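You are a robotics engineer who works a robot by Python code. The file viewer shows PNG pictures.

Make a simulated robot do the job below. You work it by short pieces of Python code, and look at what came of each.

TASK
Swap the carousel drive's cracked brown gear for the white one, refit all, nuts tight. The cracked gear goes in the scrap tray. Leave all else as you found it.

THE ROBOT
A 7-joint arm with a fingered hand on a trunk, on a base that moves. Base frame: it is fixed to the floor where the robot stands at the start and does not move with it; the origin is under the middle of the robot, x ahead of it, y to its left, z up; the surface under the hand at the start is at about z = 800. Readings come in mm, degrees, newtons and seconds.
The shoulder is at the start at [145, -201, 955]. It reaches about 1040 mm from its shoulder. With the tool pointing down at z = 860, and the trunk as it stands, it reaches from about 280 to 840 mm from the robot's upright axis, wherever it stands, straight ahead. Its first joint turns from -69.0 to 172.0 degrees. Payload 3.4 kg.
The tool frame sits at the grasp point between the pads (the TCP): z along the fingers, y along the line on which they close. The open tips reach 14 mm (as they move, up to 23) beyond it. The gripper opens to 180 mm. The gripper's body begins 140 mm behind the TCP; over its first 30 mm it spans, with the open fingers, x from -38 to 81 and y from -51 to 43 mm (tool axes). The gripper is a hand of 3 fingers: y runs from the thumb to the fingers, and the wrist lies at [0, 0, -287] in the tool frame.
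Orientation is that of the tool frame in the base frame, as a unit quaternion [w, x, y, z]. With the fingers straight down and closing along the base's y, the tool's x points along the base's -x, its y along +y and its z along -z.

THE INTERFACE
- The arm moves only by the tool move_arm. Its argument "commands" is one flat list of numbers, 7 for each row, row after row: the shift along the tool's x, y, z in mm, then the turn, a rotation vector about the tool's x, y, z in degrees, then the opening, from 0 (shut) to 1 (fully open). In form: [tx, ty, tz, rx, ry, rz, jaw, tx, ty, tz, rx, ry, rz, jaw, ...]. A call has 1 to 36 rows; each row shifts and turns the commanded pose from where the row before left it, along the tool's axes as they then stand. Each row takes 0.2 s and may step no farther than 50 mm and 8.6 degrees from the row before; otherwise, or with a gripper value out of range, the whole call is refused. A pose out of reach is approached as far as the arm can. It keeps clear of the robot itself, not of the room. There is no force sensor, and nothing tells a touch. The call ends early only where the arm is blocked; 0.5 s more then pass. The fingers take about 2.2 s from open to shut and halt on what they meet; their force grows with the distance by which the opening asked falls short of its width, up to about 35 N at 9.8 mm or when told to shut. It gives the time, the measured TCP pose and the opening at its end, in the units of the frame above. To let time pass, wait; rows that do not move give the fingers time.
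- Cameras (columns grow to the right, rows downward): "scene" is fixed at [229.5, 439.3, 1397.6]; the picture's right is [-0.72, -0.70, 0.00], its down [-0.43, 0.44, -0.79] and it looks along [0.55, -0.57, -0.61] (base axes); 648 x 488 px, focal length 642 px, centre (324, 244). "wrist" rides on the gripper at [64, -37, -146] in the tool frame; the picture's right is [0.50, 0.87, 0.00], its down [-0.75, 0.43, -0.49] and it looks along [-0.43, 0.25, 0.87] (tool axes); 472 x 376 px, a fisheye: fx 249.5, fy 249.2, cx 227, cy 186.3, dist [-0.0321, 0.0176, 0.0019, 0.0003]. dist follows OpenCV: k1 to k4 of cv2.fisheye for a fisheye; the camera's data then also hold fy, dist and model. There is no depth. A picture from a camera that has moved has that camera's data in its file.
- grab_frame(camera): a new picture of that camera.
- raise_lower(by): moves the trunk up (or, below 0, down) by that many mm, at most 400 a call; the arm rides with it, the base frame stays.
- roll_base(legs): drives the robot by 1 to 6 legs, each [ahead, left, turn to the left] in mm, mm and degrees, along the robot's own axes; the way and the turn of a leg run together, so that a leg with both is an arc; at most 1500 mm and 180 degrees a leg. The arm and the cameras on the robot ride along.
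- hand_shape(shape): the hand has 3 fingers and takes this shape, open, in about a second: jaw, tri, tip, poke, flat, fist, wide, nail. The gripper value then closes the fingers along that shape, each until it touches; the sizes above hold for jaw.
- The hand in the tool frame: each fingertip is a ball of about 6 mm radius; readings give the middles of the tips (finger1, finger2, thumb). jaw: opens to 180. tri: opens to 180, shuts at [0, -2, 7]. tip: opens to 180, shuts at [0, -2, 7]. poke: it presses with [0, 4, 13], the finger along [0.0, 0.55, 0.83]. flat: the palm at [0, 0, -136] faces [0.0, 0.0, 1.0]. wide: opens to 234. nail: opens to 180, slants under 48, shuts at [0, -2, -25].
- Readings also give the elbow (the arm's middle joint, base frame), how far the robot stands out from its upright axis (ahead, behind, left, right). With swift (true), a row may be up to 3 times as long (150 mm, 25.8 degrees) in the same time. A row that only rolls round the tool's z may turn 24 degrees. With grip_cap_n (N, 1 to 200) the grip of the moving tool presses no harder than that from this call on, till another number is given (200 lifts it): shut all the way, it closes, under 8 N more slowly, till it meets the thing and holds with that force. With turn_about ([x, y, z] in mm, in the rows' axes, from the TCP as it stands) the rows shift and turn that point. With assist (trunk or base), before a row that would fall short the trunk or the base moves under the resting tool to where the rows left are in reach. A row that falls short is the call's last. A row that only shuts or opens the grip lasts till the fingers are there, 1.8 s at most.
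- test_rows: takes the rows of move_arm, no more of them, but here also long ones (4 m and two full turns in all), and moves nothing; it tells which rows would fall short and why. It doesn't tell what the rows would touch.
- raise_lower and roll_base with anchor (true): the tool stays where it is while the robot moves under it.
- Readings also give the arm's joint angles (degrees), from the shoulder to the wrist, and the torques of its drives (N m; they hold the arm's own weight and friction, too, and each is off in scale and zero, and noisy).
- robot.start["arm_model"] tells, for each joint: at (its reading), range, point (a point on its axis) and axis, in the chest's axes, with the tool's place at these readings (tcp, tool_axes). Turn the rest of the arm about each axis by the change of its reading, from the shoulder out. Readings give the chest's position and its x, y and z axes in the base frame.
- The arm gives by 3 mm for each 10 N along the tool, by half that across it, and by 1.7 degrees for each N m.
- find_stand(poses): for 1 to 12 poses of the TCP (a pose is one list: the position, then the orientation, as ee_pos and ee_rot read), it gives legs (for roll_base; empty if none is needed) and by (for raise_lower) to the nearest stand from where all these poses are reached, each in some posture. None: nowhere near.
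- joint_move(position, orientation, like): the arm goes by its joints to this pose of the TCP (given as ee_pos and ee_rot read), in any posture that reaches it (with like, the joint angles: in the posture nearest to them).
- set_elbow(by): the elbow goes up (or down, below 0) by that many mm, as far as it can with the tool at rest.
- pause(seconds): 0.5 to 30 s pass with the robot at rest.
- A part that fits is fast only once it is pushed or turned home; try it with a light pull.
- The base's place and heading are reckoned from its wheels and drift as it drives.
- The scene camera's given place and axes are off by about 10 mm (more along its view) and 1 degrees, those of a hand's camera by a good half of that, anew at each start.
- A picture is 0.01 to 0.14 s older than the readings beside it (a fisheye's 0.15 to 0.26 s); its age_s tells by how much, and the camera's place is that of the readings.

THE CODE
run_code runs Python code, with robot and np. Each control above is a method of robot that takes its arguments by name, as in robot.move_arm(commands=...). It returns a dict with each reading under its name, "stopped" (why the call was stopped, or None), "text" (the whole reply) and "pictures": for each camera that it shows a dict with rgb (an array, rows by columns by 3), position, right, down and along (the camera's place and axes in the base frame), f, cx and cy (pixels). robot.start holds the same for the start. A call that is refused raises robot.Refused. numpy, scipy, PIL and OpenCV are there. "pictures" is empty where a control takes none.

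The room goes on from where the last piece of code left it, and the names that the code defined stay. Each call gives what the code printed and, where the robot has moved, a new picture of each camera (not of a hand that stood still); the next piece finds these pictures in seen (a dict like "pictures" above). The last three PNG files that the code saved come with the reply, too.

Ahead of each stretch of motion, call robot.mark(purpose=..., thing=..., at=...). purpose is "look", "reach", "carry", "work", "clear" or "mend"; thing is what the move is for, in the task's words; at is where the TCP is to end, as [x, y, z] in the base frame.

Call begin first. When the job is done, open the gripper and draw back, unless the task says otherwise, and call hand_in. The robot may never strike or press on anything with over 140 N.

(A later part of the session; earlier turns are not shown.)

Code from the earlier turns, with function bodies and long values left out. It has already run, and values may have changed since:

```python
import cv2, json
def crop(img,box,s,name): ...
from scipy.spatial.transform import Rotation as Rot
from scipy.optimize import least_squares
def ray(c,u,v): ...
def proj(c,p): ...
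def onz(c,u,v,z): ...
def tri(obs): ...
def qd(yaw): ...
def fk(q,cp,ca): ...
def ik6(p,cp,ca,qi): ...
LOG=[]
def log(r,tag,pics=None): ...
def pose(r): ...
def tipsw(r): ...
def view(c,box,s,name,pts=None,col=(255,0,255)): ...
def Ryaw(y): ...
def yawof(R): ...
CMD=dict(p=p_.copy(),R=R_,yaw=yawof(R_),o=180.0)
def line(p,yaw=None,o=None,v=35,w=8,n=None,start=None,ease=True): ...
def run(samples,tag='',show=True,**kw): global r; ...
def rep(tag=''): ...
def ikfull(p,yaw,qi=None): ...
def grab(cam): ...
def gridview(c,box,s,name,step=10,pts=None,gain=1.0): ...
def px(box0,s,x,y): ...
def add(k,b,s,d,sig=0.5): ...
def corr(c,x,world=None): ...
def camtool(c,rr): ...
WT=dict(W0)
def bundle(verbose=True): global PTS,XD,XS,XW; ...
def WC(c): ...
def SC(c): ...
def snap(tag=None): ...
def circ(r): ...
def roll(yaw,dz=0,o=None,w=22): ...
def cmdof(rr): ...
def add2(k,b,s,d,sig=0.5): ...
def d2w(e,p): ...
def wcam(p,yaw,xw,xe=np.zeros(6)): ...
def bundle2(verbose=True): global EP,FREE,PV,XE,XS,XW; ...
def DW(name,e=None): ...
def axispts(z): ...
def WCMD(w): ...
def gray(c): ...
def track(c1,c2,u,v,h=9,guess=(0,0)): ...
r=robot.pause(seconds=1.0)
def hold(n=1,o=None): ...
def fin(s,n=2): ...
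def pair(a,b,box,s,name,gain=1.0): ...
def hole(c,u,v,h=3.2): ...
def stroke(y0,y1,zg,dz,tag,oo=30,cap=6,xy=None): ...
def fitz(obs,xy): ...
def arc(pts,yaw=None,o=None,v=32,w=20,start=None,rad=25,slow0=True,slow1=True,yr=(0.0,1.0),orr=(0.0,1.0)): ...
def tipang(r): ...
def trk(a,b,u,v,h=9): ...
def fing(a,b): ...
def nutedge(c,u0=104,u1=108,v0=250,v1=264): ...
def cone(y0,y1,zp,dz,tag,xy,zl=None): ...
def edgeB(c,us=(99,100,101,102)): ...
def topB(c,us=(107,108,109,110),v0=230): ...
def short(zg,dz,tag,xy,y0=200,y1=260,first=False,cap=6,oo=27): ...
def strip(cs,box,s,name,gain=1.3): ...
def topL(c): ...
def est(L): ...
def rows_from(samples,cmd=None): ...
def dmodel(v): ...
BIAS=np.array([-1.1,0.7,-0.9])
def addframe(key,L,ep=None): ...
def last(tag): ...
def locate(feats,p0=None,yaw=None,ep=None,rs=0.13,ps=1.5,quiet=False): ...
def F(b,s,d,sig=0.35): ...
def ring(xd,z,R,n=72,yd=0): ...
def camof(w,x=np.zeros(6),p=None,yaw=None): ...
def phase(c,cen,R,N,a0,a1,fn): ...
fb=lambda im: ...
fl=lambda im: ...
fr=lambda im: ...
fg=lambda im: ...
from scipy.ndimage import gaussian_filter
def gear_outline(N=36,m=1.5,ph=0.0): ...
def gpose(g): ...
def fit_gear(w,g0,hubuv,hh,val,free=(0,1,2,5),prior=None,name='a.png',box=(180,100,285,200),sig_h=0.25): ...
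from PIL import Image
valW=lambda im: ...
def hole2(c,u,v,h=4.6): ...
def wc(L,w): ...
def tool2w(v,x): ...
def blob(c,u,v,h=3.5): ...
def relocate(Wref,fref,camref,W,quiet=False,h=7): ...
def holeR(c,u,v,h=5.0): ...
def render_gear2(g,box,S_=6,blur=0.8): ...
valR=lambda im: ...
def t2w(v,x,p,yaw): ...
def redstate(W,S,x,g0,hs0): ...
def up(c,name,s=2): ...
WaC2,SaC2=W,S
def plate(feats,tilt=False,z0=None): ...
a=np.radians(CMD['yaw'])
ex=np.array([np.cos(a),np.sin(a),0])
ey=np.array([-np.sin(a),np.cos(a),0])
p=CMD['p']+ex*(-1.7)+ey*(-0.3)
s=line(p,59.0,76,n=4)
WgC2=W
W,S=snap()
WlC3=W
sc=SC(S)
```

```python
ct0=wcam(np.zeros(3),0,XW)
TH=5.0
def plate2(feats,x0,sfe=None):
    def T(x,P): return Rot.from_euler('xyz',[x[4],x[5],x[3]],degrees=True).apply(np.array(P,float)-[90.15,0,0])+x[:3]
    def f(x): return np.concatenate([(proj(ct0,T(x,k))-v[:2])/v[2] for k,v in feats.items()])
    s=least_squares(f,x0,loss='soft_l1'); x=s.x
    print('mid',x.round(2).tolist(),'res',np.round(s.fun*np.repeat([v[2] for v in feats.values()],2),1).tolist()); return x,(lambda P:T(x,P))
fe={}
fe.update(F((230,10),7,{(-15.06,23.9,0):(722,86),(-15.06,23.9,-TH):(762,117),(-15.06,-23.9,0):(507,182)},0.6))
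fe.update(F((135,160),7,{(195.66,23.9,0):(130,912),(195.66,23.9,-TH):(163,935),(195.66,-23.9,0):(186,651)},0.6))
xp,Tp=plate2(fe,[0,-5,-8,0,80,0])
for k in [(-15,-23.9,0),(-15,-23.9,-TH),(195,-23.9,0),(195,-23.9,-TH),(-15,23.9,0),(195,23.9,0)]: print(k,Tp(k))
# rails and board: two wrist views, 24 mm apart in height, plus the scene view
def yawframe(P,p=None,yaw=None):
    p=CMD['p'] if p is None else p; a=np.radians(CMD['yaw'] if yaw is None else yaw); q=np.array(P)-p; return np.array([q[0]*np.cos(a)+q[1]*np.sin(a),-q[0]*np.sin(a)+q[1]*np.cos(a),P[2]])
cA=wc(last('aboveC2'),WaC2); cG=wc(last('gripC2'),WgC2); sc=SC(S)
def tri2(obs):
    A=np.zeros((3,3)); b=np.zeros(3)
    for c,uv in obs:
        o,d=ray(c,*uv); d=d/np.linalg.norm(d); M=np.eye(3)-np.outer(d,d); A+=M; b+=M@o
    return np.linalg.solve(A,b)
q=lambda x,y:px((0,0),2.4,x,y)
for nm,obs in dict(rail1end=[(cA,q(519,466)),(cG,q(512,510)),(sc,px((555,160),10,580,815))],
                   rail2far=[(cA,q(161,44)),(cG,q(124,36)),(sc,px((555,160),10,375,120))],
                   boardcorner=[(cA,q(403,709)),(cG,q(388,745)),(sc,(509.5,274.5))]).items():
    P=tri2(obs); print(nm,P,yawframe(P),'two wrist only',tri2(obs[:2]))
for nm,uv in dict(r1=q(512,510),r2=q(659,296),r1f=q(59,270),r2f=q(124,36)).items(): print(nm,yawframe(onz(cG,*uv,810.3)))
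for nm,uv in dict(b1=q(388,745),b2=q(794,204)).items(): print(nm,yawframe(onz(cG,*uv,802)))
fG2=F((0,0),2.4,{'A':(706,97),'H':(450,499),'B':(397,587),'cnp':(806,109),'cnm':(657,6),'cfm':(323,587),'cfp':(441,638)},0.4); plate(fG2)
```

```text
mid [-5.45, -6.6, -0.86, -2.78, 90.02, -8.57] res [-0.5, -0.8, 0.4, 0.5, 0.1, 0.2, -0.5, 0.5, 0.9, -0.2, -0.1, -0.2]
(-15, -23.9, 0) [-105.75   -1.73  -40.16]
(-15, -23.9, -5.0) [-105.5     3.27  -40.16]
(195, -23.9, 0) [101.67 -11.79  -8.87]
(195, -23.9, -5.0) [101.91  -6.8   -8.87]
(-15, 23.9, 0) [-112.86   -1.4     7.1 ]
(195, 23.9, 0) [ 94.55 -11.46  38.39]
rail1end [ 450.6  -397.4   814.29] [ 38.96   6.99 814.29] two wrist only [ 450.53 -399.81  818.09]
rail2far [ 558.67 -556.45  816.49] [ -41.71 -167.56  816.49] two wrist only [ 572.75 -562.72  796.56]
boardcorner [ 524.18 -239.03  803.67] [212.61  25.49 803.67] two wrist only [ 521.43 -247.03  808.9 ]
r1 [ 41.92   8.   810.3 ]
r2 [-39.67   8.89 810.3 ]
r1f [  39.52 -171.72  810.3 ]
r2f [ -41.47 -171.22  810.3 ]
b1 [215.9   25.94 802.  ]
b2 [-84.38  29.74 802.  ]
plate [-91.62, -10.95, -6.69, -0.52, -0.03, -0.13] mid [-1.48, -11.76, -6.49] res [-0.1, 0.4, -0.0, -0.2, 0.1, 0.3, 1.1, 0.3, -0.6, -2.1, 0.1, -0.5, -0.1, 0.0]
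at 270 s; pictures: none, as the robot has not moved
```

```python
def Sof(t): L=last(t); return L.get('S') or L['pics']['scene']
def Wof(t): L=last(t); return L.get('W') or L['pics']['wrist']
def strip2(cs,box,s,name,gain=1.0,vert=False):
    ims=[np.array(Image.fromarray(np.clip(np.asarray(c['rgb'],float)*gain,0,255).astype(np.uint8)).crop(box).resize((int((box[2]-box[0])*s),int((box[3]-box[1])*s)),Image.BICUBIC)) for c in cs]
    Image.fromarray((np.vstack if vert else np.hstack)(ims)).save(name)
strip2([Sof('gripC'),Sof('liftC')],(110,225,220,315),7,'a.png',1.25)
strip2([Sof('aboveC'),Sof('liftC2')],(100,195,220,300),6.5,'b.png',1.25)
strip2([Wof('gripC'),Wof('liftC'),Wof('liftC2'),Wof('setR')],(200,105,320,250),3.4,'c.png',1.1)
```

```text
at 270 s; pictures: a.png, b.png, c.png
```

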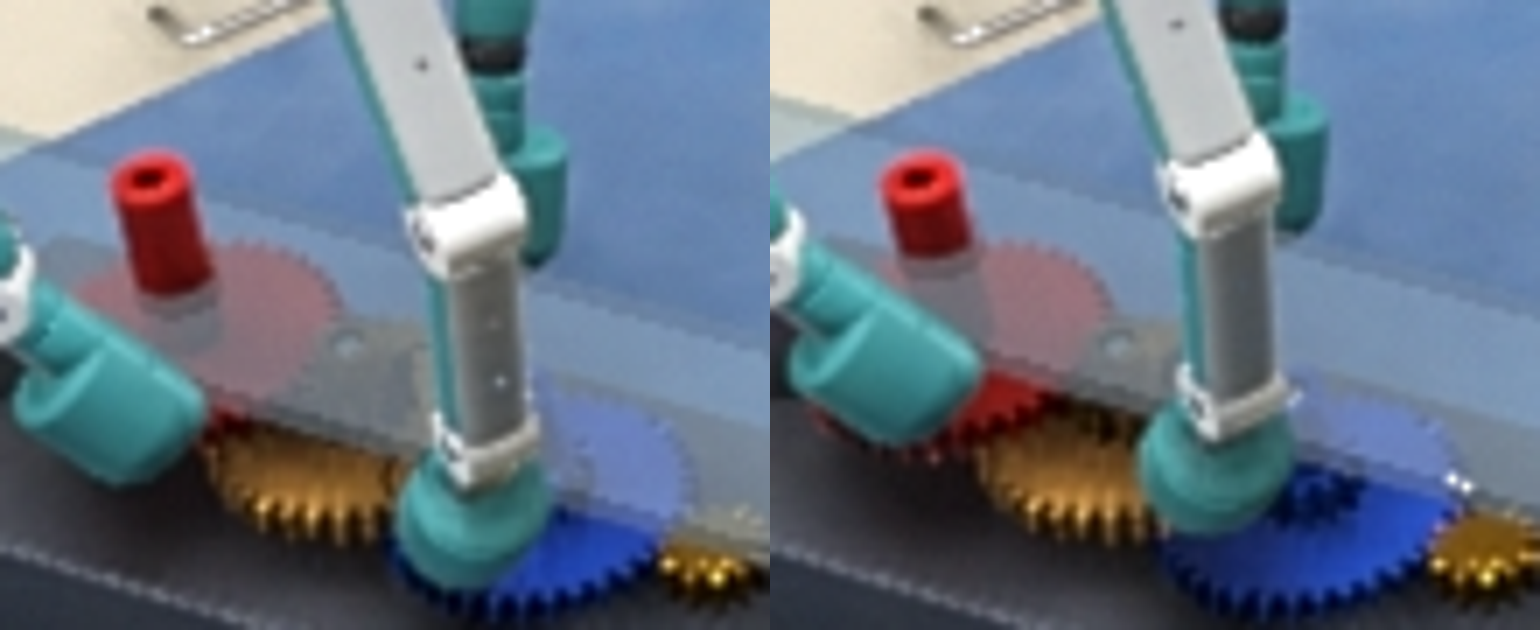

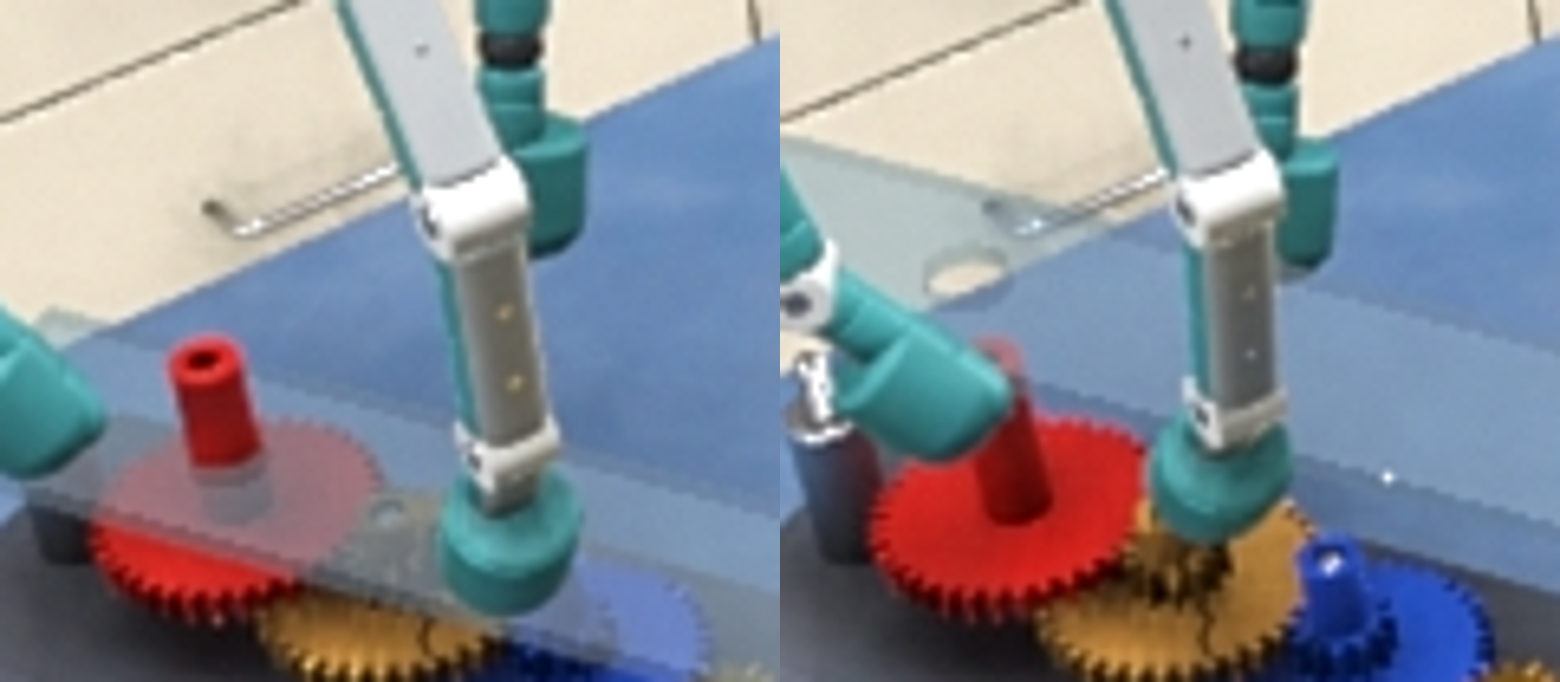

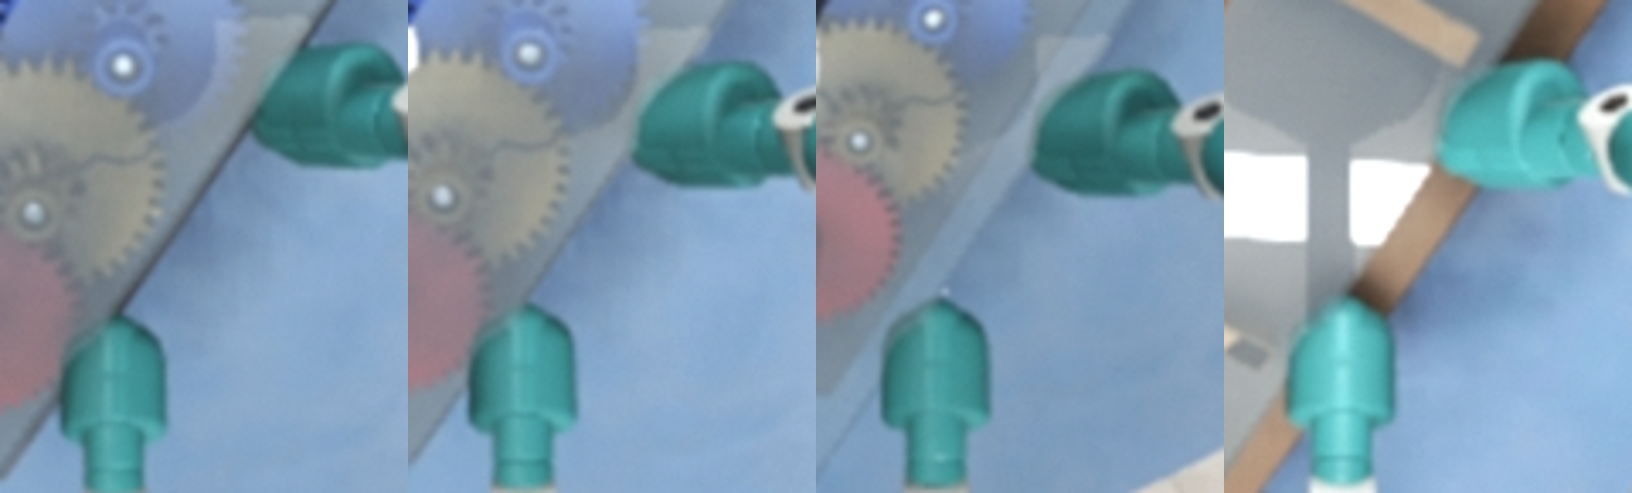

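```python
def padpts(r0,z0,al,R,rho,L,psi,Rw=None):
    """tool-frame points of one pad; (r0,z0) middle of its end face"""
    Rw=Rw or R
    e=np.array([np.cos(np.radians(psi)),np.sin(np.radians(psi)),0]); t=np.array([-e[1],e[0],0]); z=np.array([0,0,1.])
    a=-e*np.sin(np.radians(al))+z*np.cos(np.radians(al)); n=np.cross(t,a)
    th=np.linspace(0,2*np.pi,48,endpoint=False); P=[]
    for b in np.linspace(0,np.pi/2,6):
        P.append(e*r0+z*z0+np.outer(np.cos(th)*(R-rho+rho*np.cos(b)),n)+np.outer(np.sin(th)*(Rw-rho+rho*np.cos(b)),t)+a*(-rho+rho*np.sin(b)))
    P.append(e*r0+z*z0+np.outer(np.cos(th)*R,n)+np.outer(np.sin(th)*Rw,t)-a*L)
    return np.vstack(P)
def tealness(c):
    im=np.asarray(c['rgb'],float); s=im.sum(2)+30
    a=(im[...,1]-im[...,0])/s; b=(im[...,1]-im[...,2])/s
    return np.clip(np.minimum((a-0.06)/0.08,(b+0.075)/0.06),0,1)
def sil(cam,P,box,S_=5):
    uv=proj(cam,P); h=cv2.convexHull(uv.astype(np.float32))[:,0]
    im=np.zeros(((box[3]-box[1])*S_,(box[2]-box[0])*S_),np.uint8)
    cv2.fillPoly(im,[np.round(((h-[box[0],box[1]]+0.5)*S_-0.5)*16).astype(np.int32)],255,cv2.LINE_AA,4)
    return gaussian_filter(cv2.resize(im.astype(np.float32)/255,(box[2]-box[0],box[3]-box[1]),interpolation=cv2.INTER_AREA),0.7),h
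def padfit(tag,x0,views,name):
    L=last(tag); w=Wof(tag); s_=Sof(tag); tips=np.array(L['r']['fingertips']); p=est(L).mean(0)-BIAS; Rw_=Ryaw(L['cmd']['yaw']); sc=SC(s_)
    V=[]
    for kind,i in views:
        psi=np.degrees(np.arctan2(tips[i,1],tips[i,0])); psi=(30,150,-90)[i]; rr=6+L['cmd']['o']/2
        tf=(lambda P:P) if kind=='w' else (lambda P:p+Rw_.apply(P)); cam=corr(WT,XW) if kind=='w' else sc; pic=w if kind=='w' else s_
        P0=tf(padpts(rr+x0[0],*x0[1:6],psi)); uv=proj(cam,P0); box=(int(uv[:,0].min())-6,int(uv[:,1].min())-6,int(uv[:,0].max())+7,int(uv[:,1].max())+7)
        e=np.array([np.cos(np.radians(psi)),np.sin(np.radians(psi)),0]); a=-e*np.sin(np.radians(x0[2]))+np.array([0,0,np.cos(np.radians(x0[2]))])
        c0=e*(rr+x0[0])+[0,0,x0[1]]; u0=proj(cam,tf(c0)); u1=proj(cam,tf(c0-a*x0[5])); dd=(u1-u0)
        yy,xx=np.mgrid[box[1]:box[3],box[0]:box[2]]; m=((xx-u0[0])*dd[0]+(yy-u0[1])*dd[1])/(dd@dd)<0.8
        V.append((cam,tf,psi,rr,box,m,tealness(pic)[box[1]:box[3],box[0]:box[2]],pic,kind))
    def f(x):
        out=[]
        for cam,tf,psi,rr,box,m,T,pic,kind in V:
            P=tf(padpts(rr+x[0],*x[1:6],psi,Rw=x[6]))+(x[7:10] if kind=='s' else 0); out.append((sil(cam,P,box)[0]-T)[m]*(2 if kind=='s' else 1))
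        return np.r_[np.concatenate(out),x[7:10]/0.5,(x[5]-x0[5])/0.3]
    x=np.r_[x0,x0[3],0,0,0]
    s=least_squares(f,x,jac=lambda x:np.array([(f(x+0.25*e)-f(x-0.25*e))/0.5 for e in np.eye(len(x))]).T,max_nfev=25); x=s.x
    ims=[]
    for cam,tf,psi,rr,box,m,T,pic,kind in V:
        _,h=sil(cam,tf(padpts(rr+x[0],*x[1:6],psi,Rw=x[6]))+(x[7:10] if kind=='s' else 0),box); k=380/(box[3]-box[1])
        im=np.array(Image.fromarray(np.asarray(pic['rgb'])).crop(box).resize((int((box[2]-box[0])*k),380),Image.BICUBIC))
        cv2.polylines(im,[np.round((h-[box[0],box[1]]+0.5)*k).astype(np.int32)],True,(255,0,255),1); ims.append(im)
    Image.fromarray(np.hstack(ims)).save(name)
    P=padpts(rr+x[0],*x[1:6],-90,Rw=x[6]); Pf=padpts(rr+x[0],*x[1:6],30,Rw=x[6])
    print(tag,x.round(1).tolist(),'heel',P[P[:,2].argmax()].round(1),'thumb support',P[P[:,1].argmax()].round(1),'finger support',Pf[Pf[:,1].argmin()].round(1),'r',rr); return x
xa=padfit('aboveC',[3,12,45,10,3,20],[('w',0),('w',1),('w',2),('s',1)],'a.png')
xb=padfit('atRed',[3,12,45,10,3,20],[('w',0),('w',1),('w',2),('s',0),('s',1)],'b.png')
xc=padfit('upW',[3,12,45,10,3,20],[('w',0),('w',1),('w',2),('s',2)],'c.png')
```

```text
aboveC [0.2, 16.1, 36.6, 11.8, 10.2, 20.2, 11.5, 0.1, 0.1, -0.0] heel [  0.  -58.5  19. ] thumb support [  0.  -45.8   6.9] finger support [50.1 17.2  7.9] r 51.0
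atRed [3.2, 13.2, 44.1, 10.7, 4.4, 20.1, 11.1, 0.5, 1.2, -0.9] heel [  0.  -28.2  18.9] thumb support [  0.  -15.4   5.1] finger support [22.7  1.5  8.3] r 18.0
upW [-0.5, 16.5, 40.2, 10.5, 10.7, 20.3, 11.5, 0.8, 0.6, 0.9] heel [  0.  -23.5  18.9] thumb support [  0.  -13.8   7.7] finger support [21.8  0.8  8.4] r 18.0
at 270 s; pictures: a.png, c.png
```

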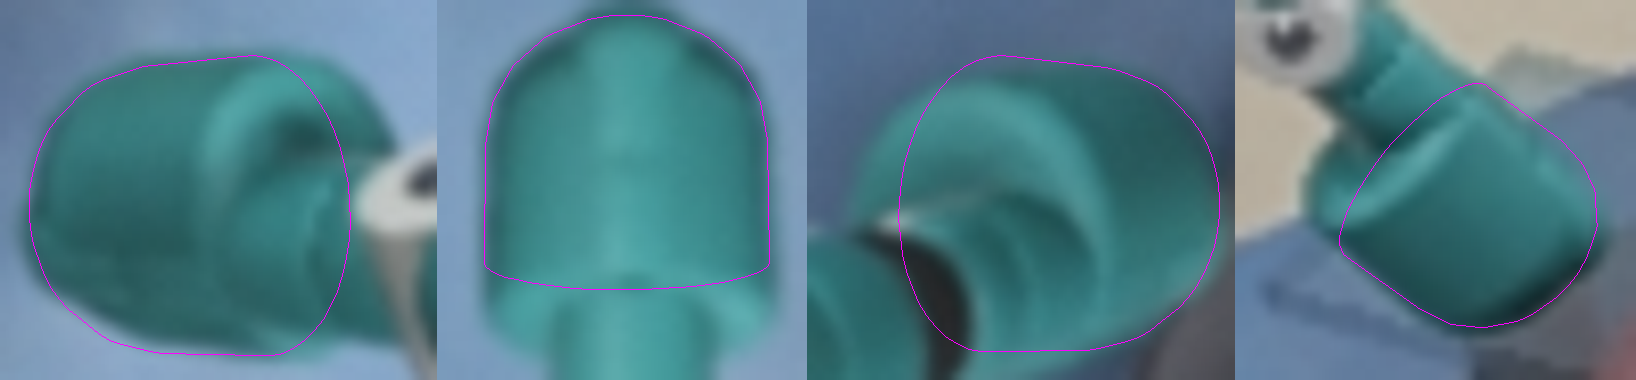

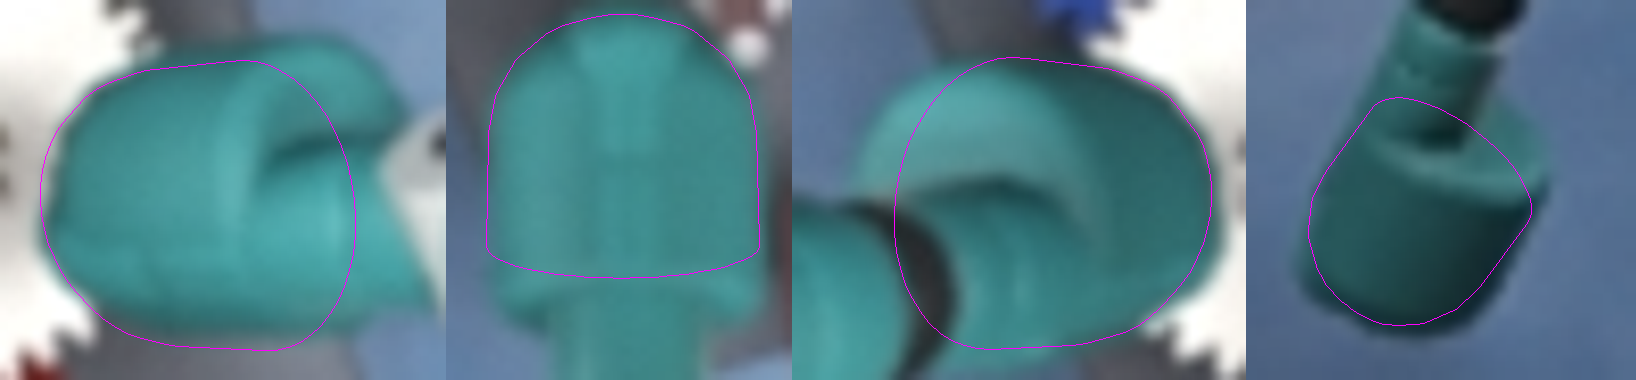

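```python
P0c=CMD['p'].copy(); Y0c=CMD['yaw']; a=np.radians(Y0c); EX=np.array([np.cos(a),np.sin(a),0]); EY=np.array([-np.sin(a),np.cos(a),0])
p=P0c+EX*5.5+EY*(-32.0); p[2]=835.0
robot.mark(purpose='mend',thing='cover',at=p.tolist())
q=p.copy(); q[2]=845.5
s=arc([q,p],Y0c+2.6,0,v=9,w=3,rad=5,yr=(0,0.7)); print(len(s))
run(fin(s,2),'standC')
W,S=snap(); WsC=W; up(W,'a.png',2.4); gridview(SC(S),(545,160,648,260),9,'c.png',gain=1.2)
```

```text
8
standC t=272.1 pos=[ 465.7 -446.4  836.2] err=[-1.1  -0.28  1.2 ] yaw=61.7/61.6 tilt=[0.37, -0.18] open=12.8 j=[99.8, 106.0, -83.1, 84.3, -90.6, 95.1, 6.4]
   tq=[2.15, 0.6, 8.72, -0.51, 0.73, 0.13, -0.01] tips=[[5.7, 2.6, 5.0], [-2.3, 1.8, 4.4], [0.1, -10.2, 5.2]]
at 272 s; pictures: scene, wrist, a.png, c.png
```

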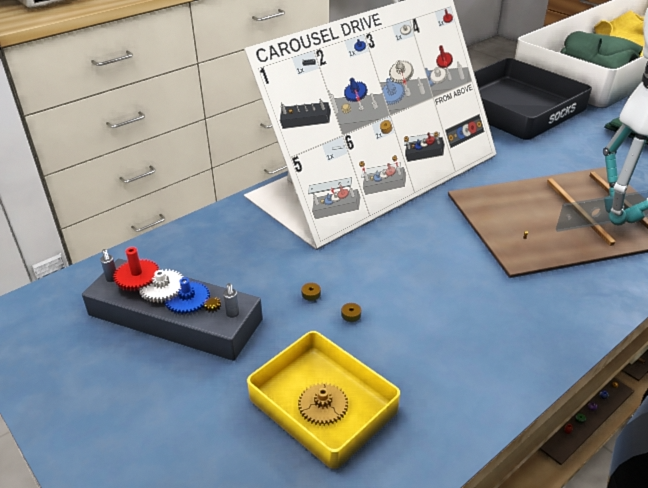

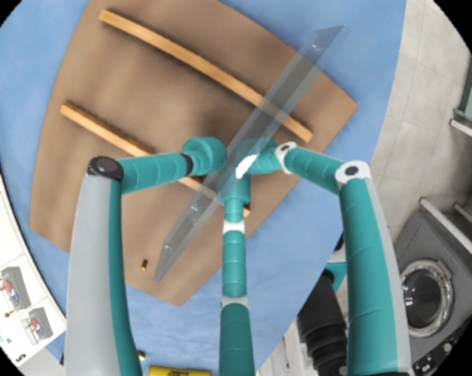

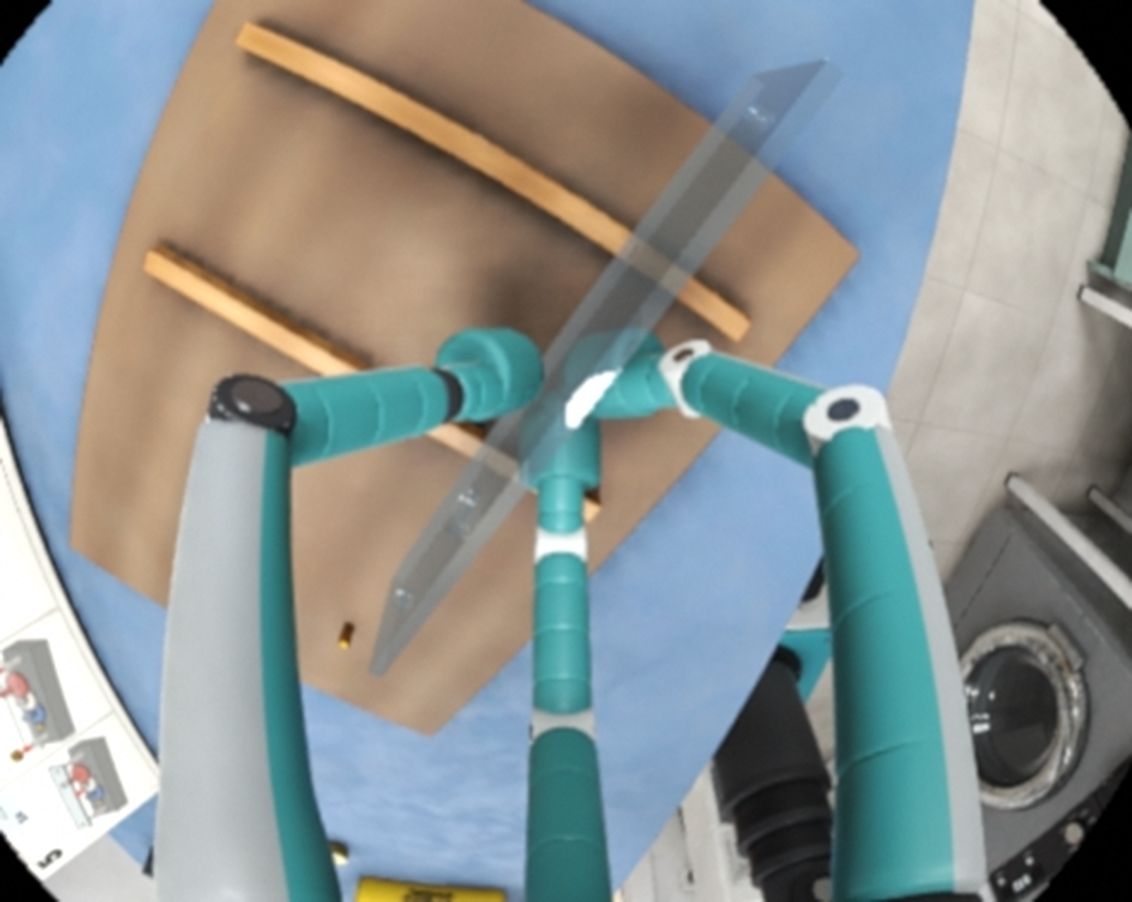

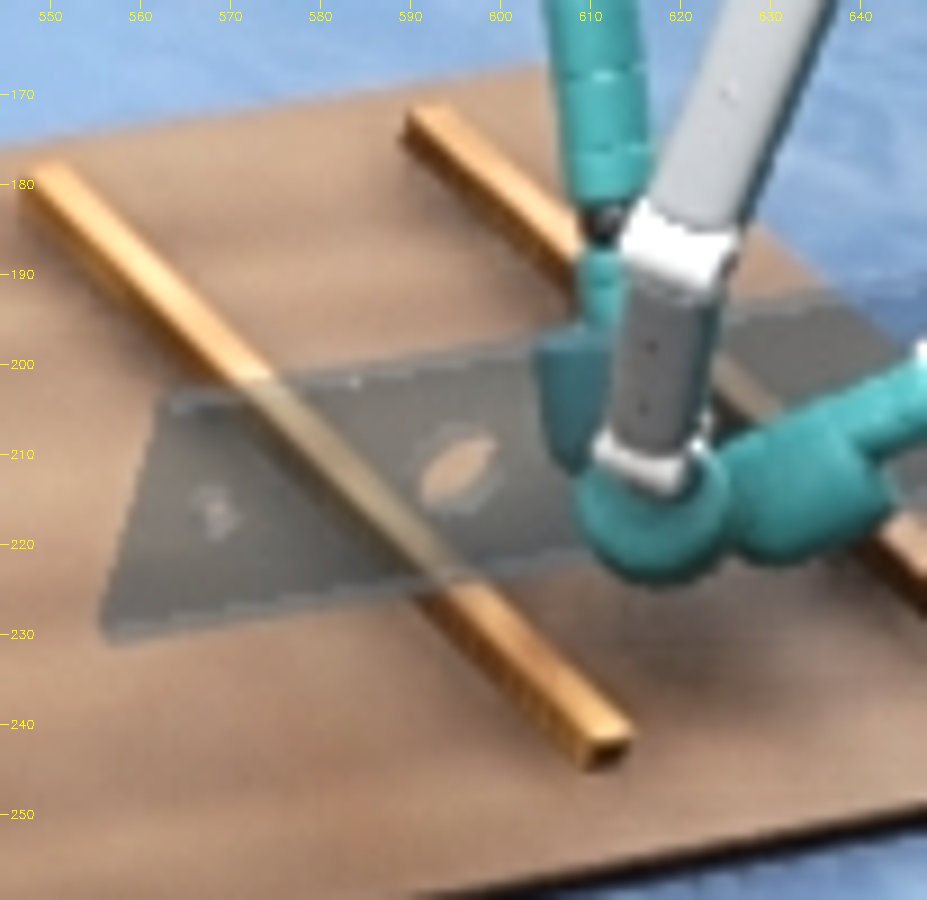

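```python
fe=F((0,0),2.4,{(-15.06,23.9,0):(828,58),(-15.06,23.9,-TH):(843,71),(-15.06,-23.9,0):(753,75),(195.66,23.9,0):(369,671),(195.66,23.9,-TH):(382,678),(195.66,-23.9,0):(394,573)},0.7)
xp,Tp=plate2(fe,[0,-5,-1,0,88,0])
for k in [(50,-23.9,-TH),(131,-23.9,-TH)]: print(k,Tp(k), 'z',Tp(k)[2]+836.3)
cS=WCMD(WsC)
for nm,uv in dict(r1=q_ if False else px((0,0),2.4,597,516),r2=px((0,0),2.4,745,331),r1f=px((0,0),2.4,149,259),r2f=px((0,0),2.4,244,32)).items(): print(nm,yawframe(onz(cS,*uv,811)))
# 2-D check of the lean on the finger pads
def lean(dy,o,z,yp=-1.8,zp=811):
    P=padpts(6+o/2+1.5,14.5,42,11,6,20,30); Y=P[:,1]+dy-yp; Z=z-P[:,2]-zp
    h=cv2.convexHull(np.c_[Y,Z].astype(np.float32))[:,0]; H=np.vstack([np.linspace(h[i],h[(i+1)%len(h)],30) for i in range(len(h))])
    d=np.hypot(*H.T); m=d<=47.8
    if not m.any(): return None
    ang=np.degrees(np.arctan2(H[m,1],H[m,0])); i=ang.argmax(); return round(ang[i]),round(d[m][i])
path=[(3,12,835),(8,17,835),(12,25,835.5),(16,34,836),(20,43,836),(23,50,835.5),(25.5,56,833),(27.5,61,829.5),(29,65,825.5),(30.5,68.5,822.5),(32,72,821.5),(33.5,76,821.5),(34,79,821.5)]
for dy,o,z in path:
    T=padpts(6+o/2+1.5,14.5,42,11,6,20,-90)
    print(dy,o,z,lean(dy,o,z+0.8),'thumb y',round(T[:,1].max()+dy,1))
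```

```text
mid [-5.1, -6.41, -0.12, -3.46, 89.39, -0.37] res [-0.2, -0.5, 0.4, 0.6, -0.1, -0.1, -0.1, -0.1, 0.2, -0.5, -0.0, 1.4]
(50, -23.9, -5.0) [-44.73   0.74 -24.34] z 811.9639387814843
(131, -23.9, -5.0) [ 36.12  -4.14 -23.81] z 812.4900544870699
r1 [ 37.18  38.37 811.  ]
r2 [-43.64  41.65 811.  ]
r1f [  26.29 -140.63  811.  ]
r2f [ -53.58 -136.19  811.  ]
3 12 835 (80, 17) thumb y -4.8
8 17 835 (64, 33) thumb y -2.3
12 25 835.5 (56, 37) thumb y -2.3
16 34 836 (49, 41) thumb y -2.8
20 43 836 (43, 47) thumb y -3.3
23 50 835.5 (38, 48) thumb y -3.8
25.5 56 833 (32, 48) thumb y -4.3
27.5 61 829.5 (25, 48) thumb y -4.8
29 65 825.5 (19, 48) thumb y -5.3
30.5 68.5 822.5 (12, 48) thumb y -5.6
32 72 821.5 (7, 48) thumb y -5.8
33.5 76 821.5 None thumb y -6.3
34 79 821.5 None thumb y -7.3
at 272 s; pictures: none, as the robot has not moved
```

```python
Ps=CMD['p'].copy(); Ys=CMD['yaw']; Yc=58.2; a=np.radians(Yc); EX=np.array([np.cos(a),np.sin(a),0]); EY=np.array([-np.sin(a),np.cos(a),0])
s=[]
for i,(dy,o,z) in enumerate(path):
    t=np.clip((i-0.5)/4,0,1); p=Ps+EY*dy+EX*(-4.3*t); p[2]=z; s.append((p,Ys+(Yc-Ys)*t,o))
robot.mark(purpose='mend',thing='cover',at=s[-1][0].tolist())
run(fin(s,3),'layC')
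W,S=snap(); WyC=W; up(W,'a.png',2.4); gridview(SC(S),(545,160,648,260),9,'c.png',gain=1.2)
```

```text
layC t=275.8 pos=[ 434.5 -431.9  822.6] err=[-1.14  0.01  1.1 ] yaw=58.3/58.2 tilt=[-0.16, 0.04] open=79.6 j=[101.4, 110.8, -86.7, 90.1, -90.5, 93.6, 10.7]
   tq=[1.34, -0.18, 9.85, -0.52, 0.73, 0.15, -0.01] tips=[[39.2, 23.3, 6.9], [-40.6, 23.1, 7.0], [0.1, -45.8, 6.4]]
at 276 s; pictures: scene, wrist, a.png, c.png
```

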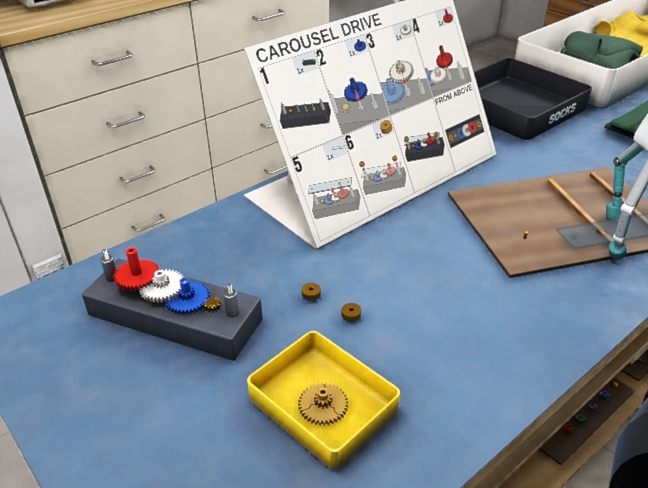

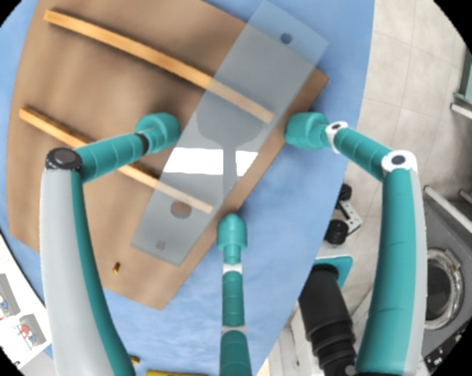

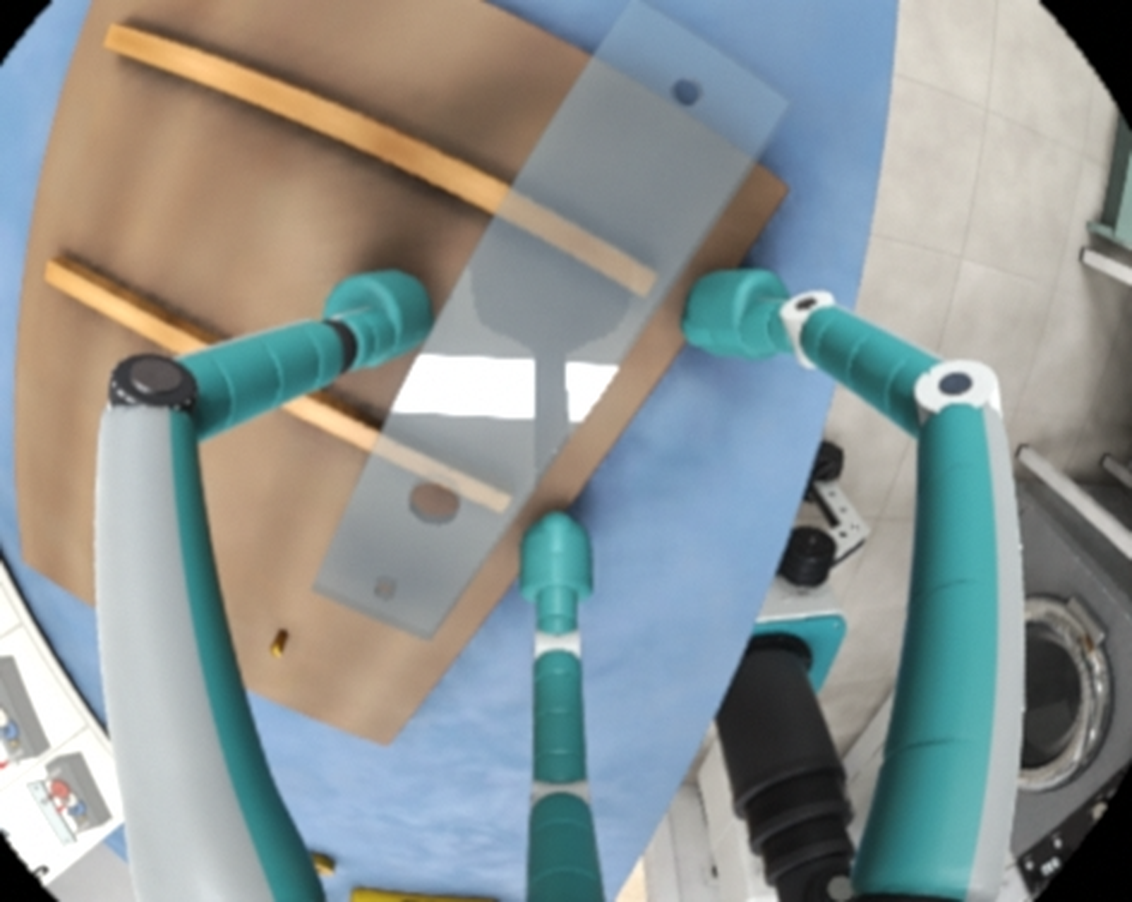

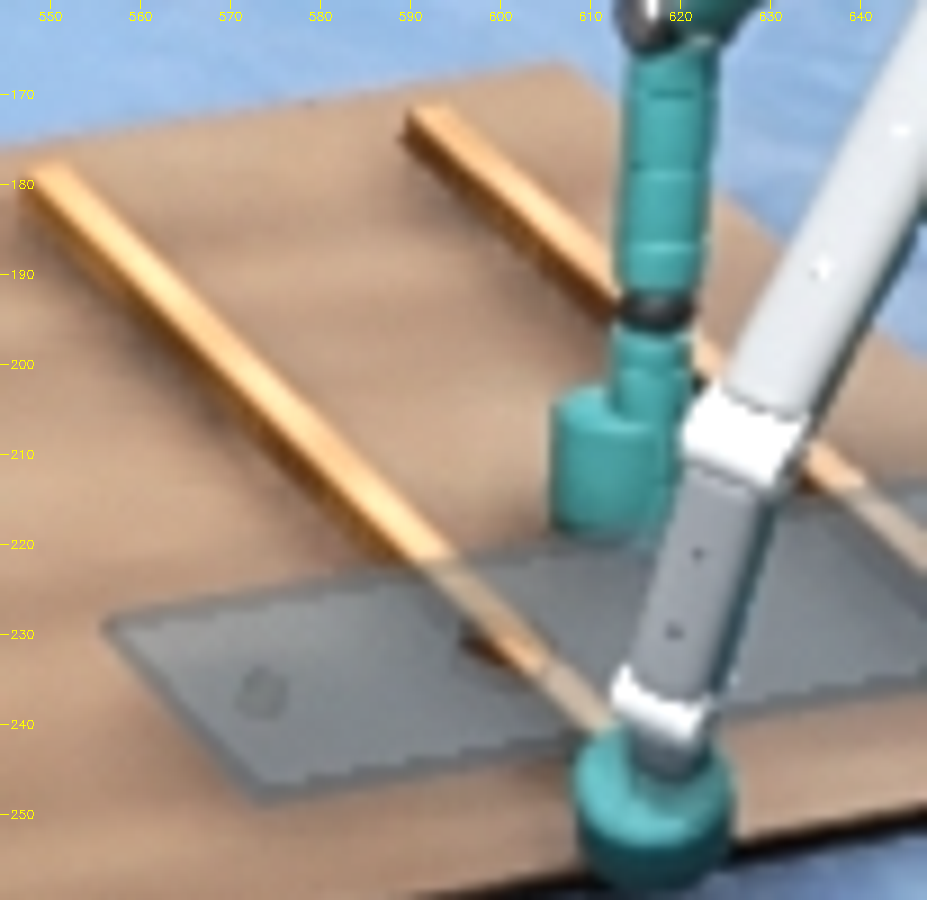

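```python
def hole3(c,u,v,h,ch=None):
    """middle of a darker/lighter disc, by its contrast with the ring around it"""
    im=np.asarray(c['rgb'],float)
    for _ in range(6):
        n=int(h+5); yy,xx=np.mgrid[int(v)-n:int(v)+n+2,int(u)-n:int(u)+n+2]; d=np.hypot(xx-u,yy-v); I=im[yy,xx]
        bg=np.median(I[(d>h+1.5)&(d<h+4)],0); fg=np.median(I[d<h*0.55],0); e=fg-bg
        w=np.clip(((I-bg)@e/(e@e)-0.2)/0.6,0,1)*(d<h+2); u,v=(w*xx).sum()/w.sum(),(w*yy).sum()/w.sum()
    return u,v
fY=F((0,0),2.4,{'A':(686,92),'H':(434,501),'B':(385,588),'cnp':(789,102),'cfm':(312,588),'cfp':(430,639)},0.4)
print(fY['A'],hole3(WyC,*fY['A'][:2],5.5),fY['B'],hole3(WyC,*fY['B'][:2],4))
xY,_=plate(fY)
pair(WyC,WgC2,(120,95,330,230),3.6,'a.png')
```

```text
(285.33333333333337, 37.833333333333336, 0.4) (np.float64(285.28809486688624), np.float64(38.54754083881074)) (159.91666666666669, 244.5, 0.4) (np.float64(160.33998137053845), np.float64(244.68103538463285))
plate [-89.38, -16.47, -5.35, 0.05, -0.02, -0.0] mid [0.77, -16.38, -5.34] res [-0.8, 0.1, 0.2, -0.4, -0.0, 0.5, 0.5, -0.0, 0.0, -0.2, -0.1, 0.1]
at 276 s; pictures: a.png
```

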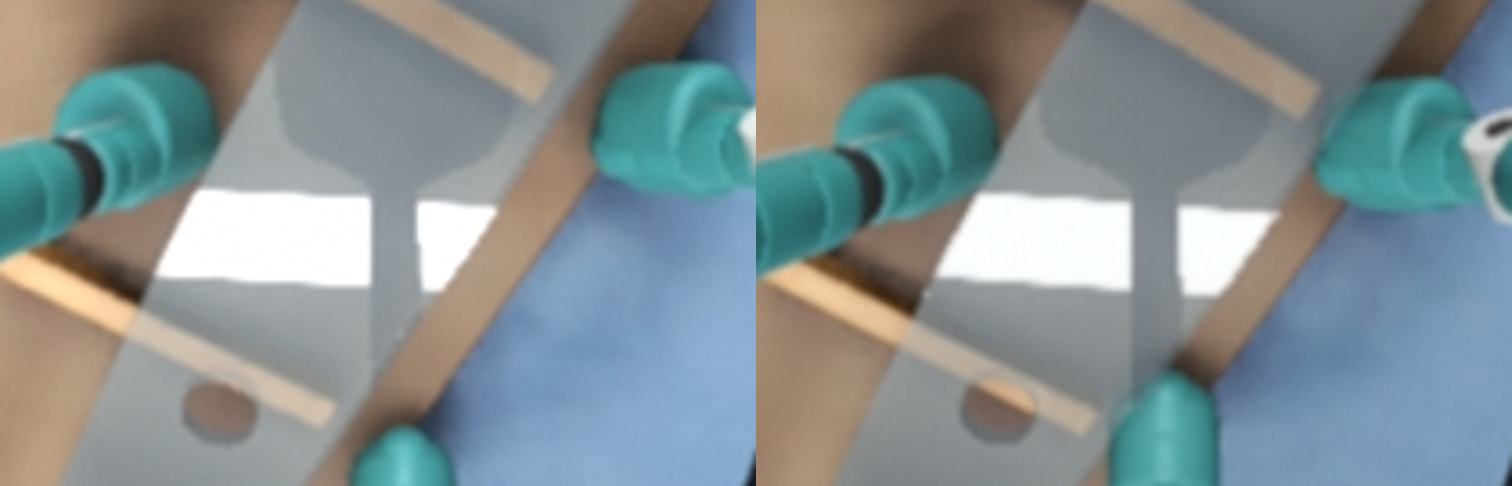

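```python
def zoomrow(cs,box,s,gain=1.0):
    return np.hstack([np.array(Image.fromarray(np.clip(np.asarray(c['rgb'],float)*gain,0,255).astype(np.uint8)).crop(box).resize((int((box[2]-box[0])*s),int((box[3]-box[1])*s)),Image.BICUBIC)) for c in cs])
cs=[Wof('gripC'),Wof('liftC'),Wof('aboveR'),WgC2]
Image.fromarray(np.vstack([zoomrow(cs,(260,115,304,160),9),zoomrow(cs,(208,185,252,230),9),zoomrow(cs,(160,113,204,158),9)])).save('a.png')
```

```text
at 276 s; pictures: a.png
```

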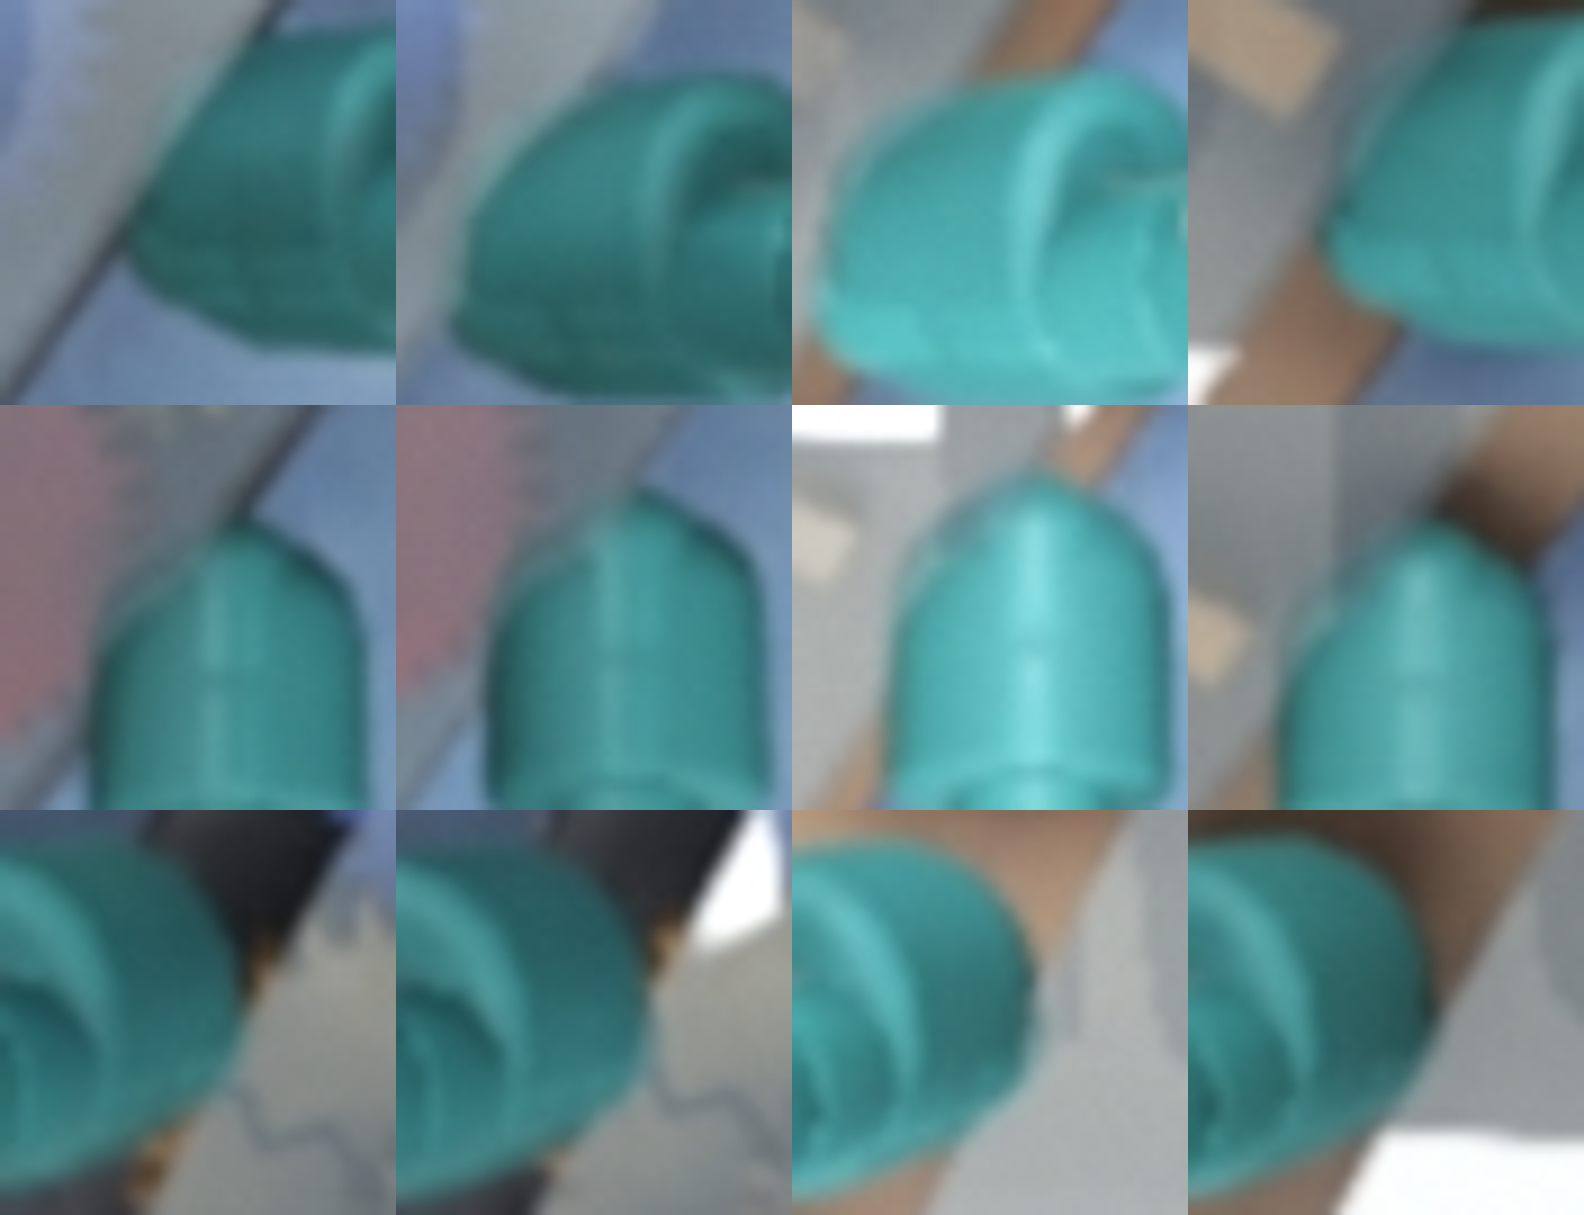

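```python
p=CMD['p']+EY*(-4.5)+EX*0.7+[0,0,0.7]
robot.mark(purpose='reach',thing='cover',at=p.tolist())
run(fin([(p,Yc,73),(p,Yc,60)],4),'gripC3',grip_cap_n=8)
W,S=snap(); WgC3=W; up(W,'a.png',2.4)
cs=[Wof('gripC'),Wof('aboveR'),WgC2,W]
Image.fromarray(np.vstack([zoomrow(cs,(260,115,304,160),8),zoomrow(cs,(208,185,252,230),8),zoomrow(cs,(160,113,204,158),8)])).save('b.png')
```

```text
gripC3 t=277.8 pos=[ 437.8 -434.4  823.4] err=[-2.03 -0.71  1.2 ] yaw=58.3/58.2 tilt=[-0.1, -0.06] open=40.4 j=[101.3, 110.2, -86.5, 89.3, -90.5, 93.6, 10.5]
   tq=[1.94, 0.55, 10.42, -0.26, 0.91, 0.01, 0.01] tips=[[21.0, 11.6, 7.9], [-20.9, 13.4, 7.0], [-0.2, -26.6, 6.4]]
at 278 s; pictures: scene, wrist, a.png, b.png
```

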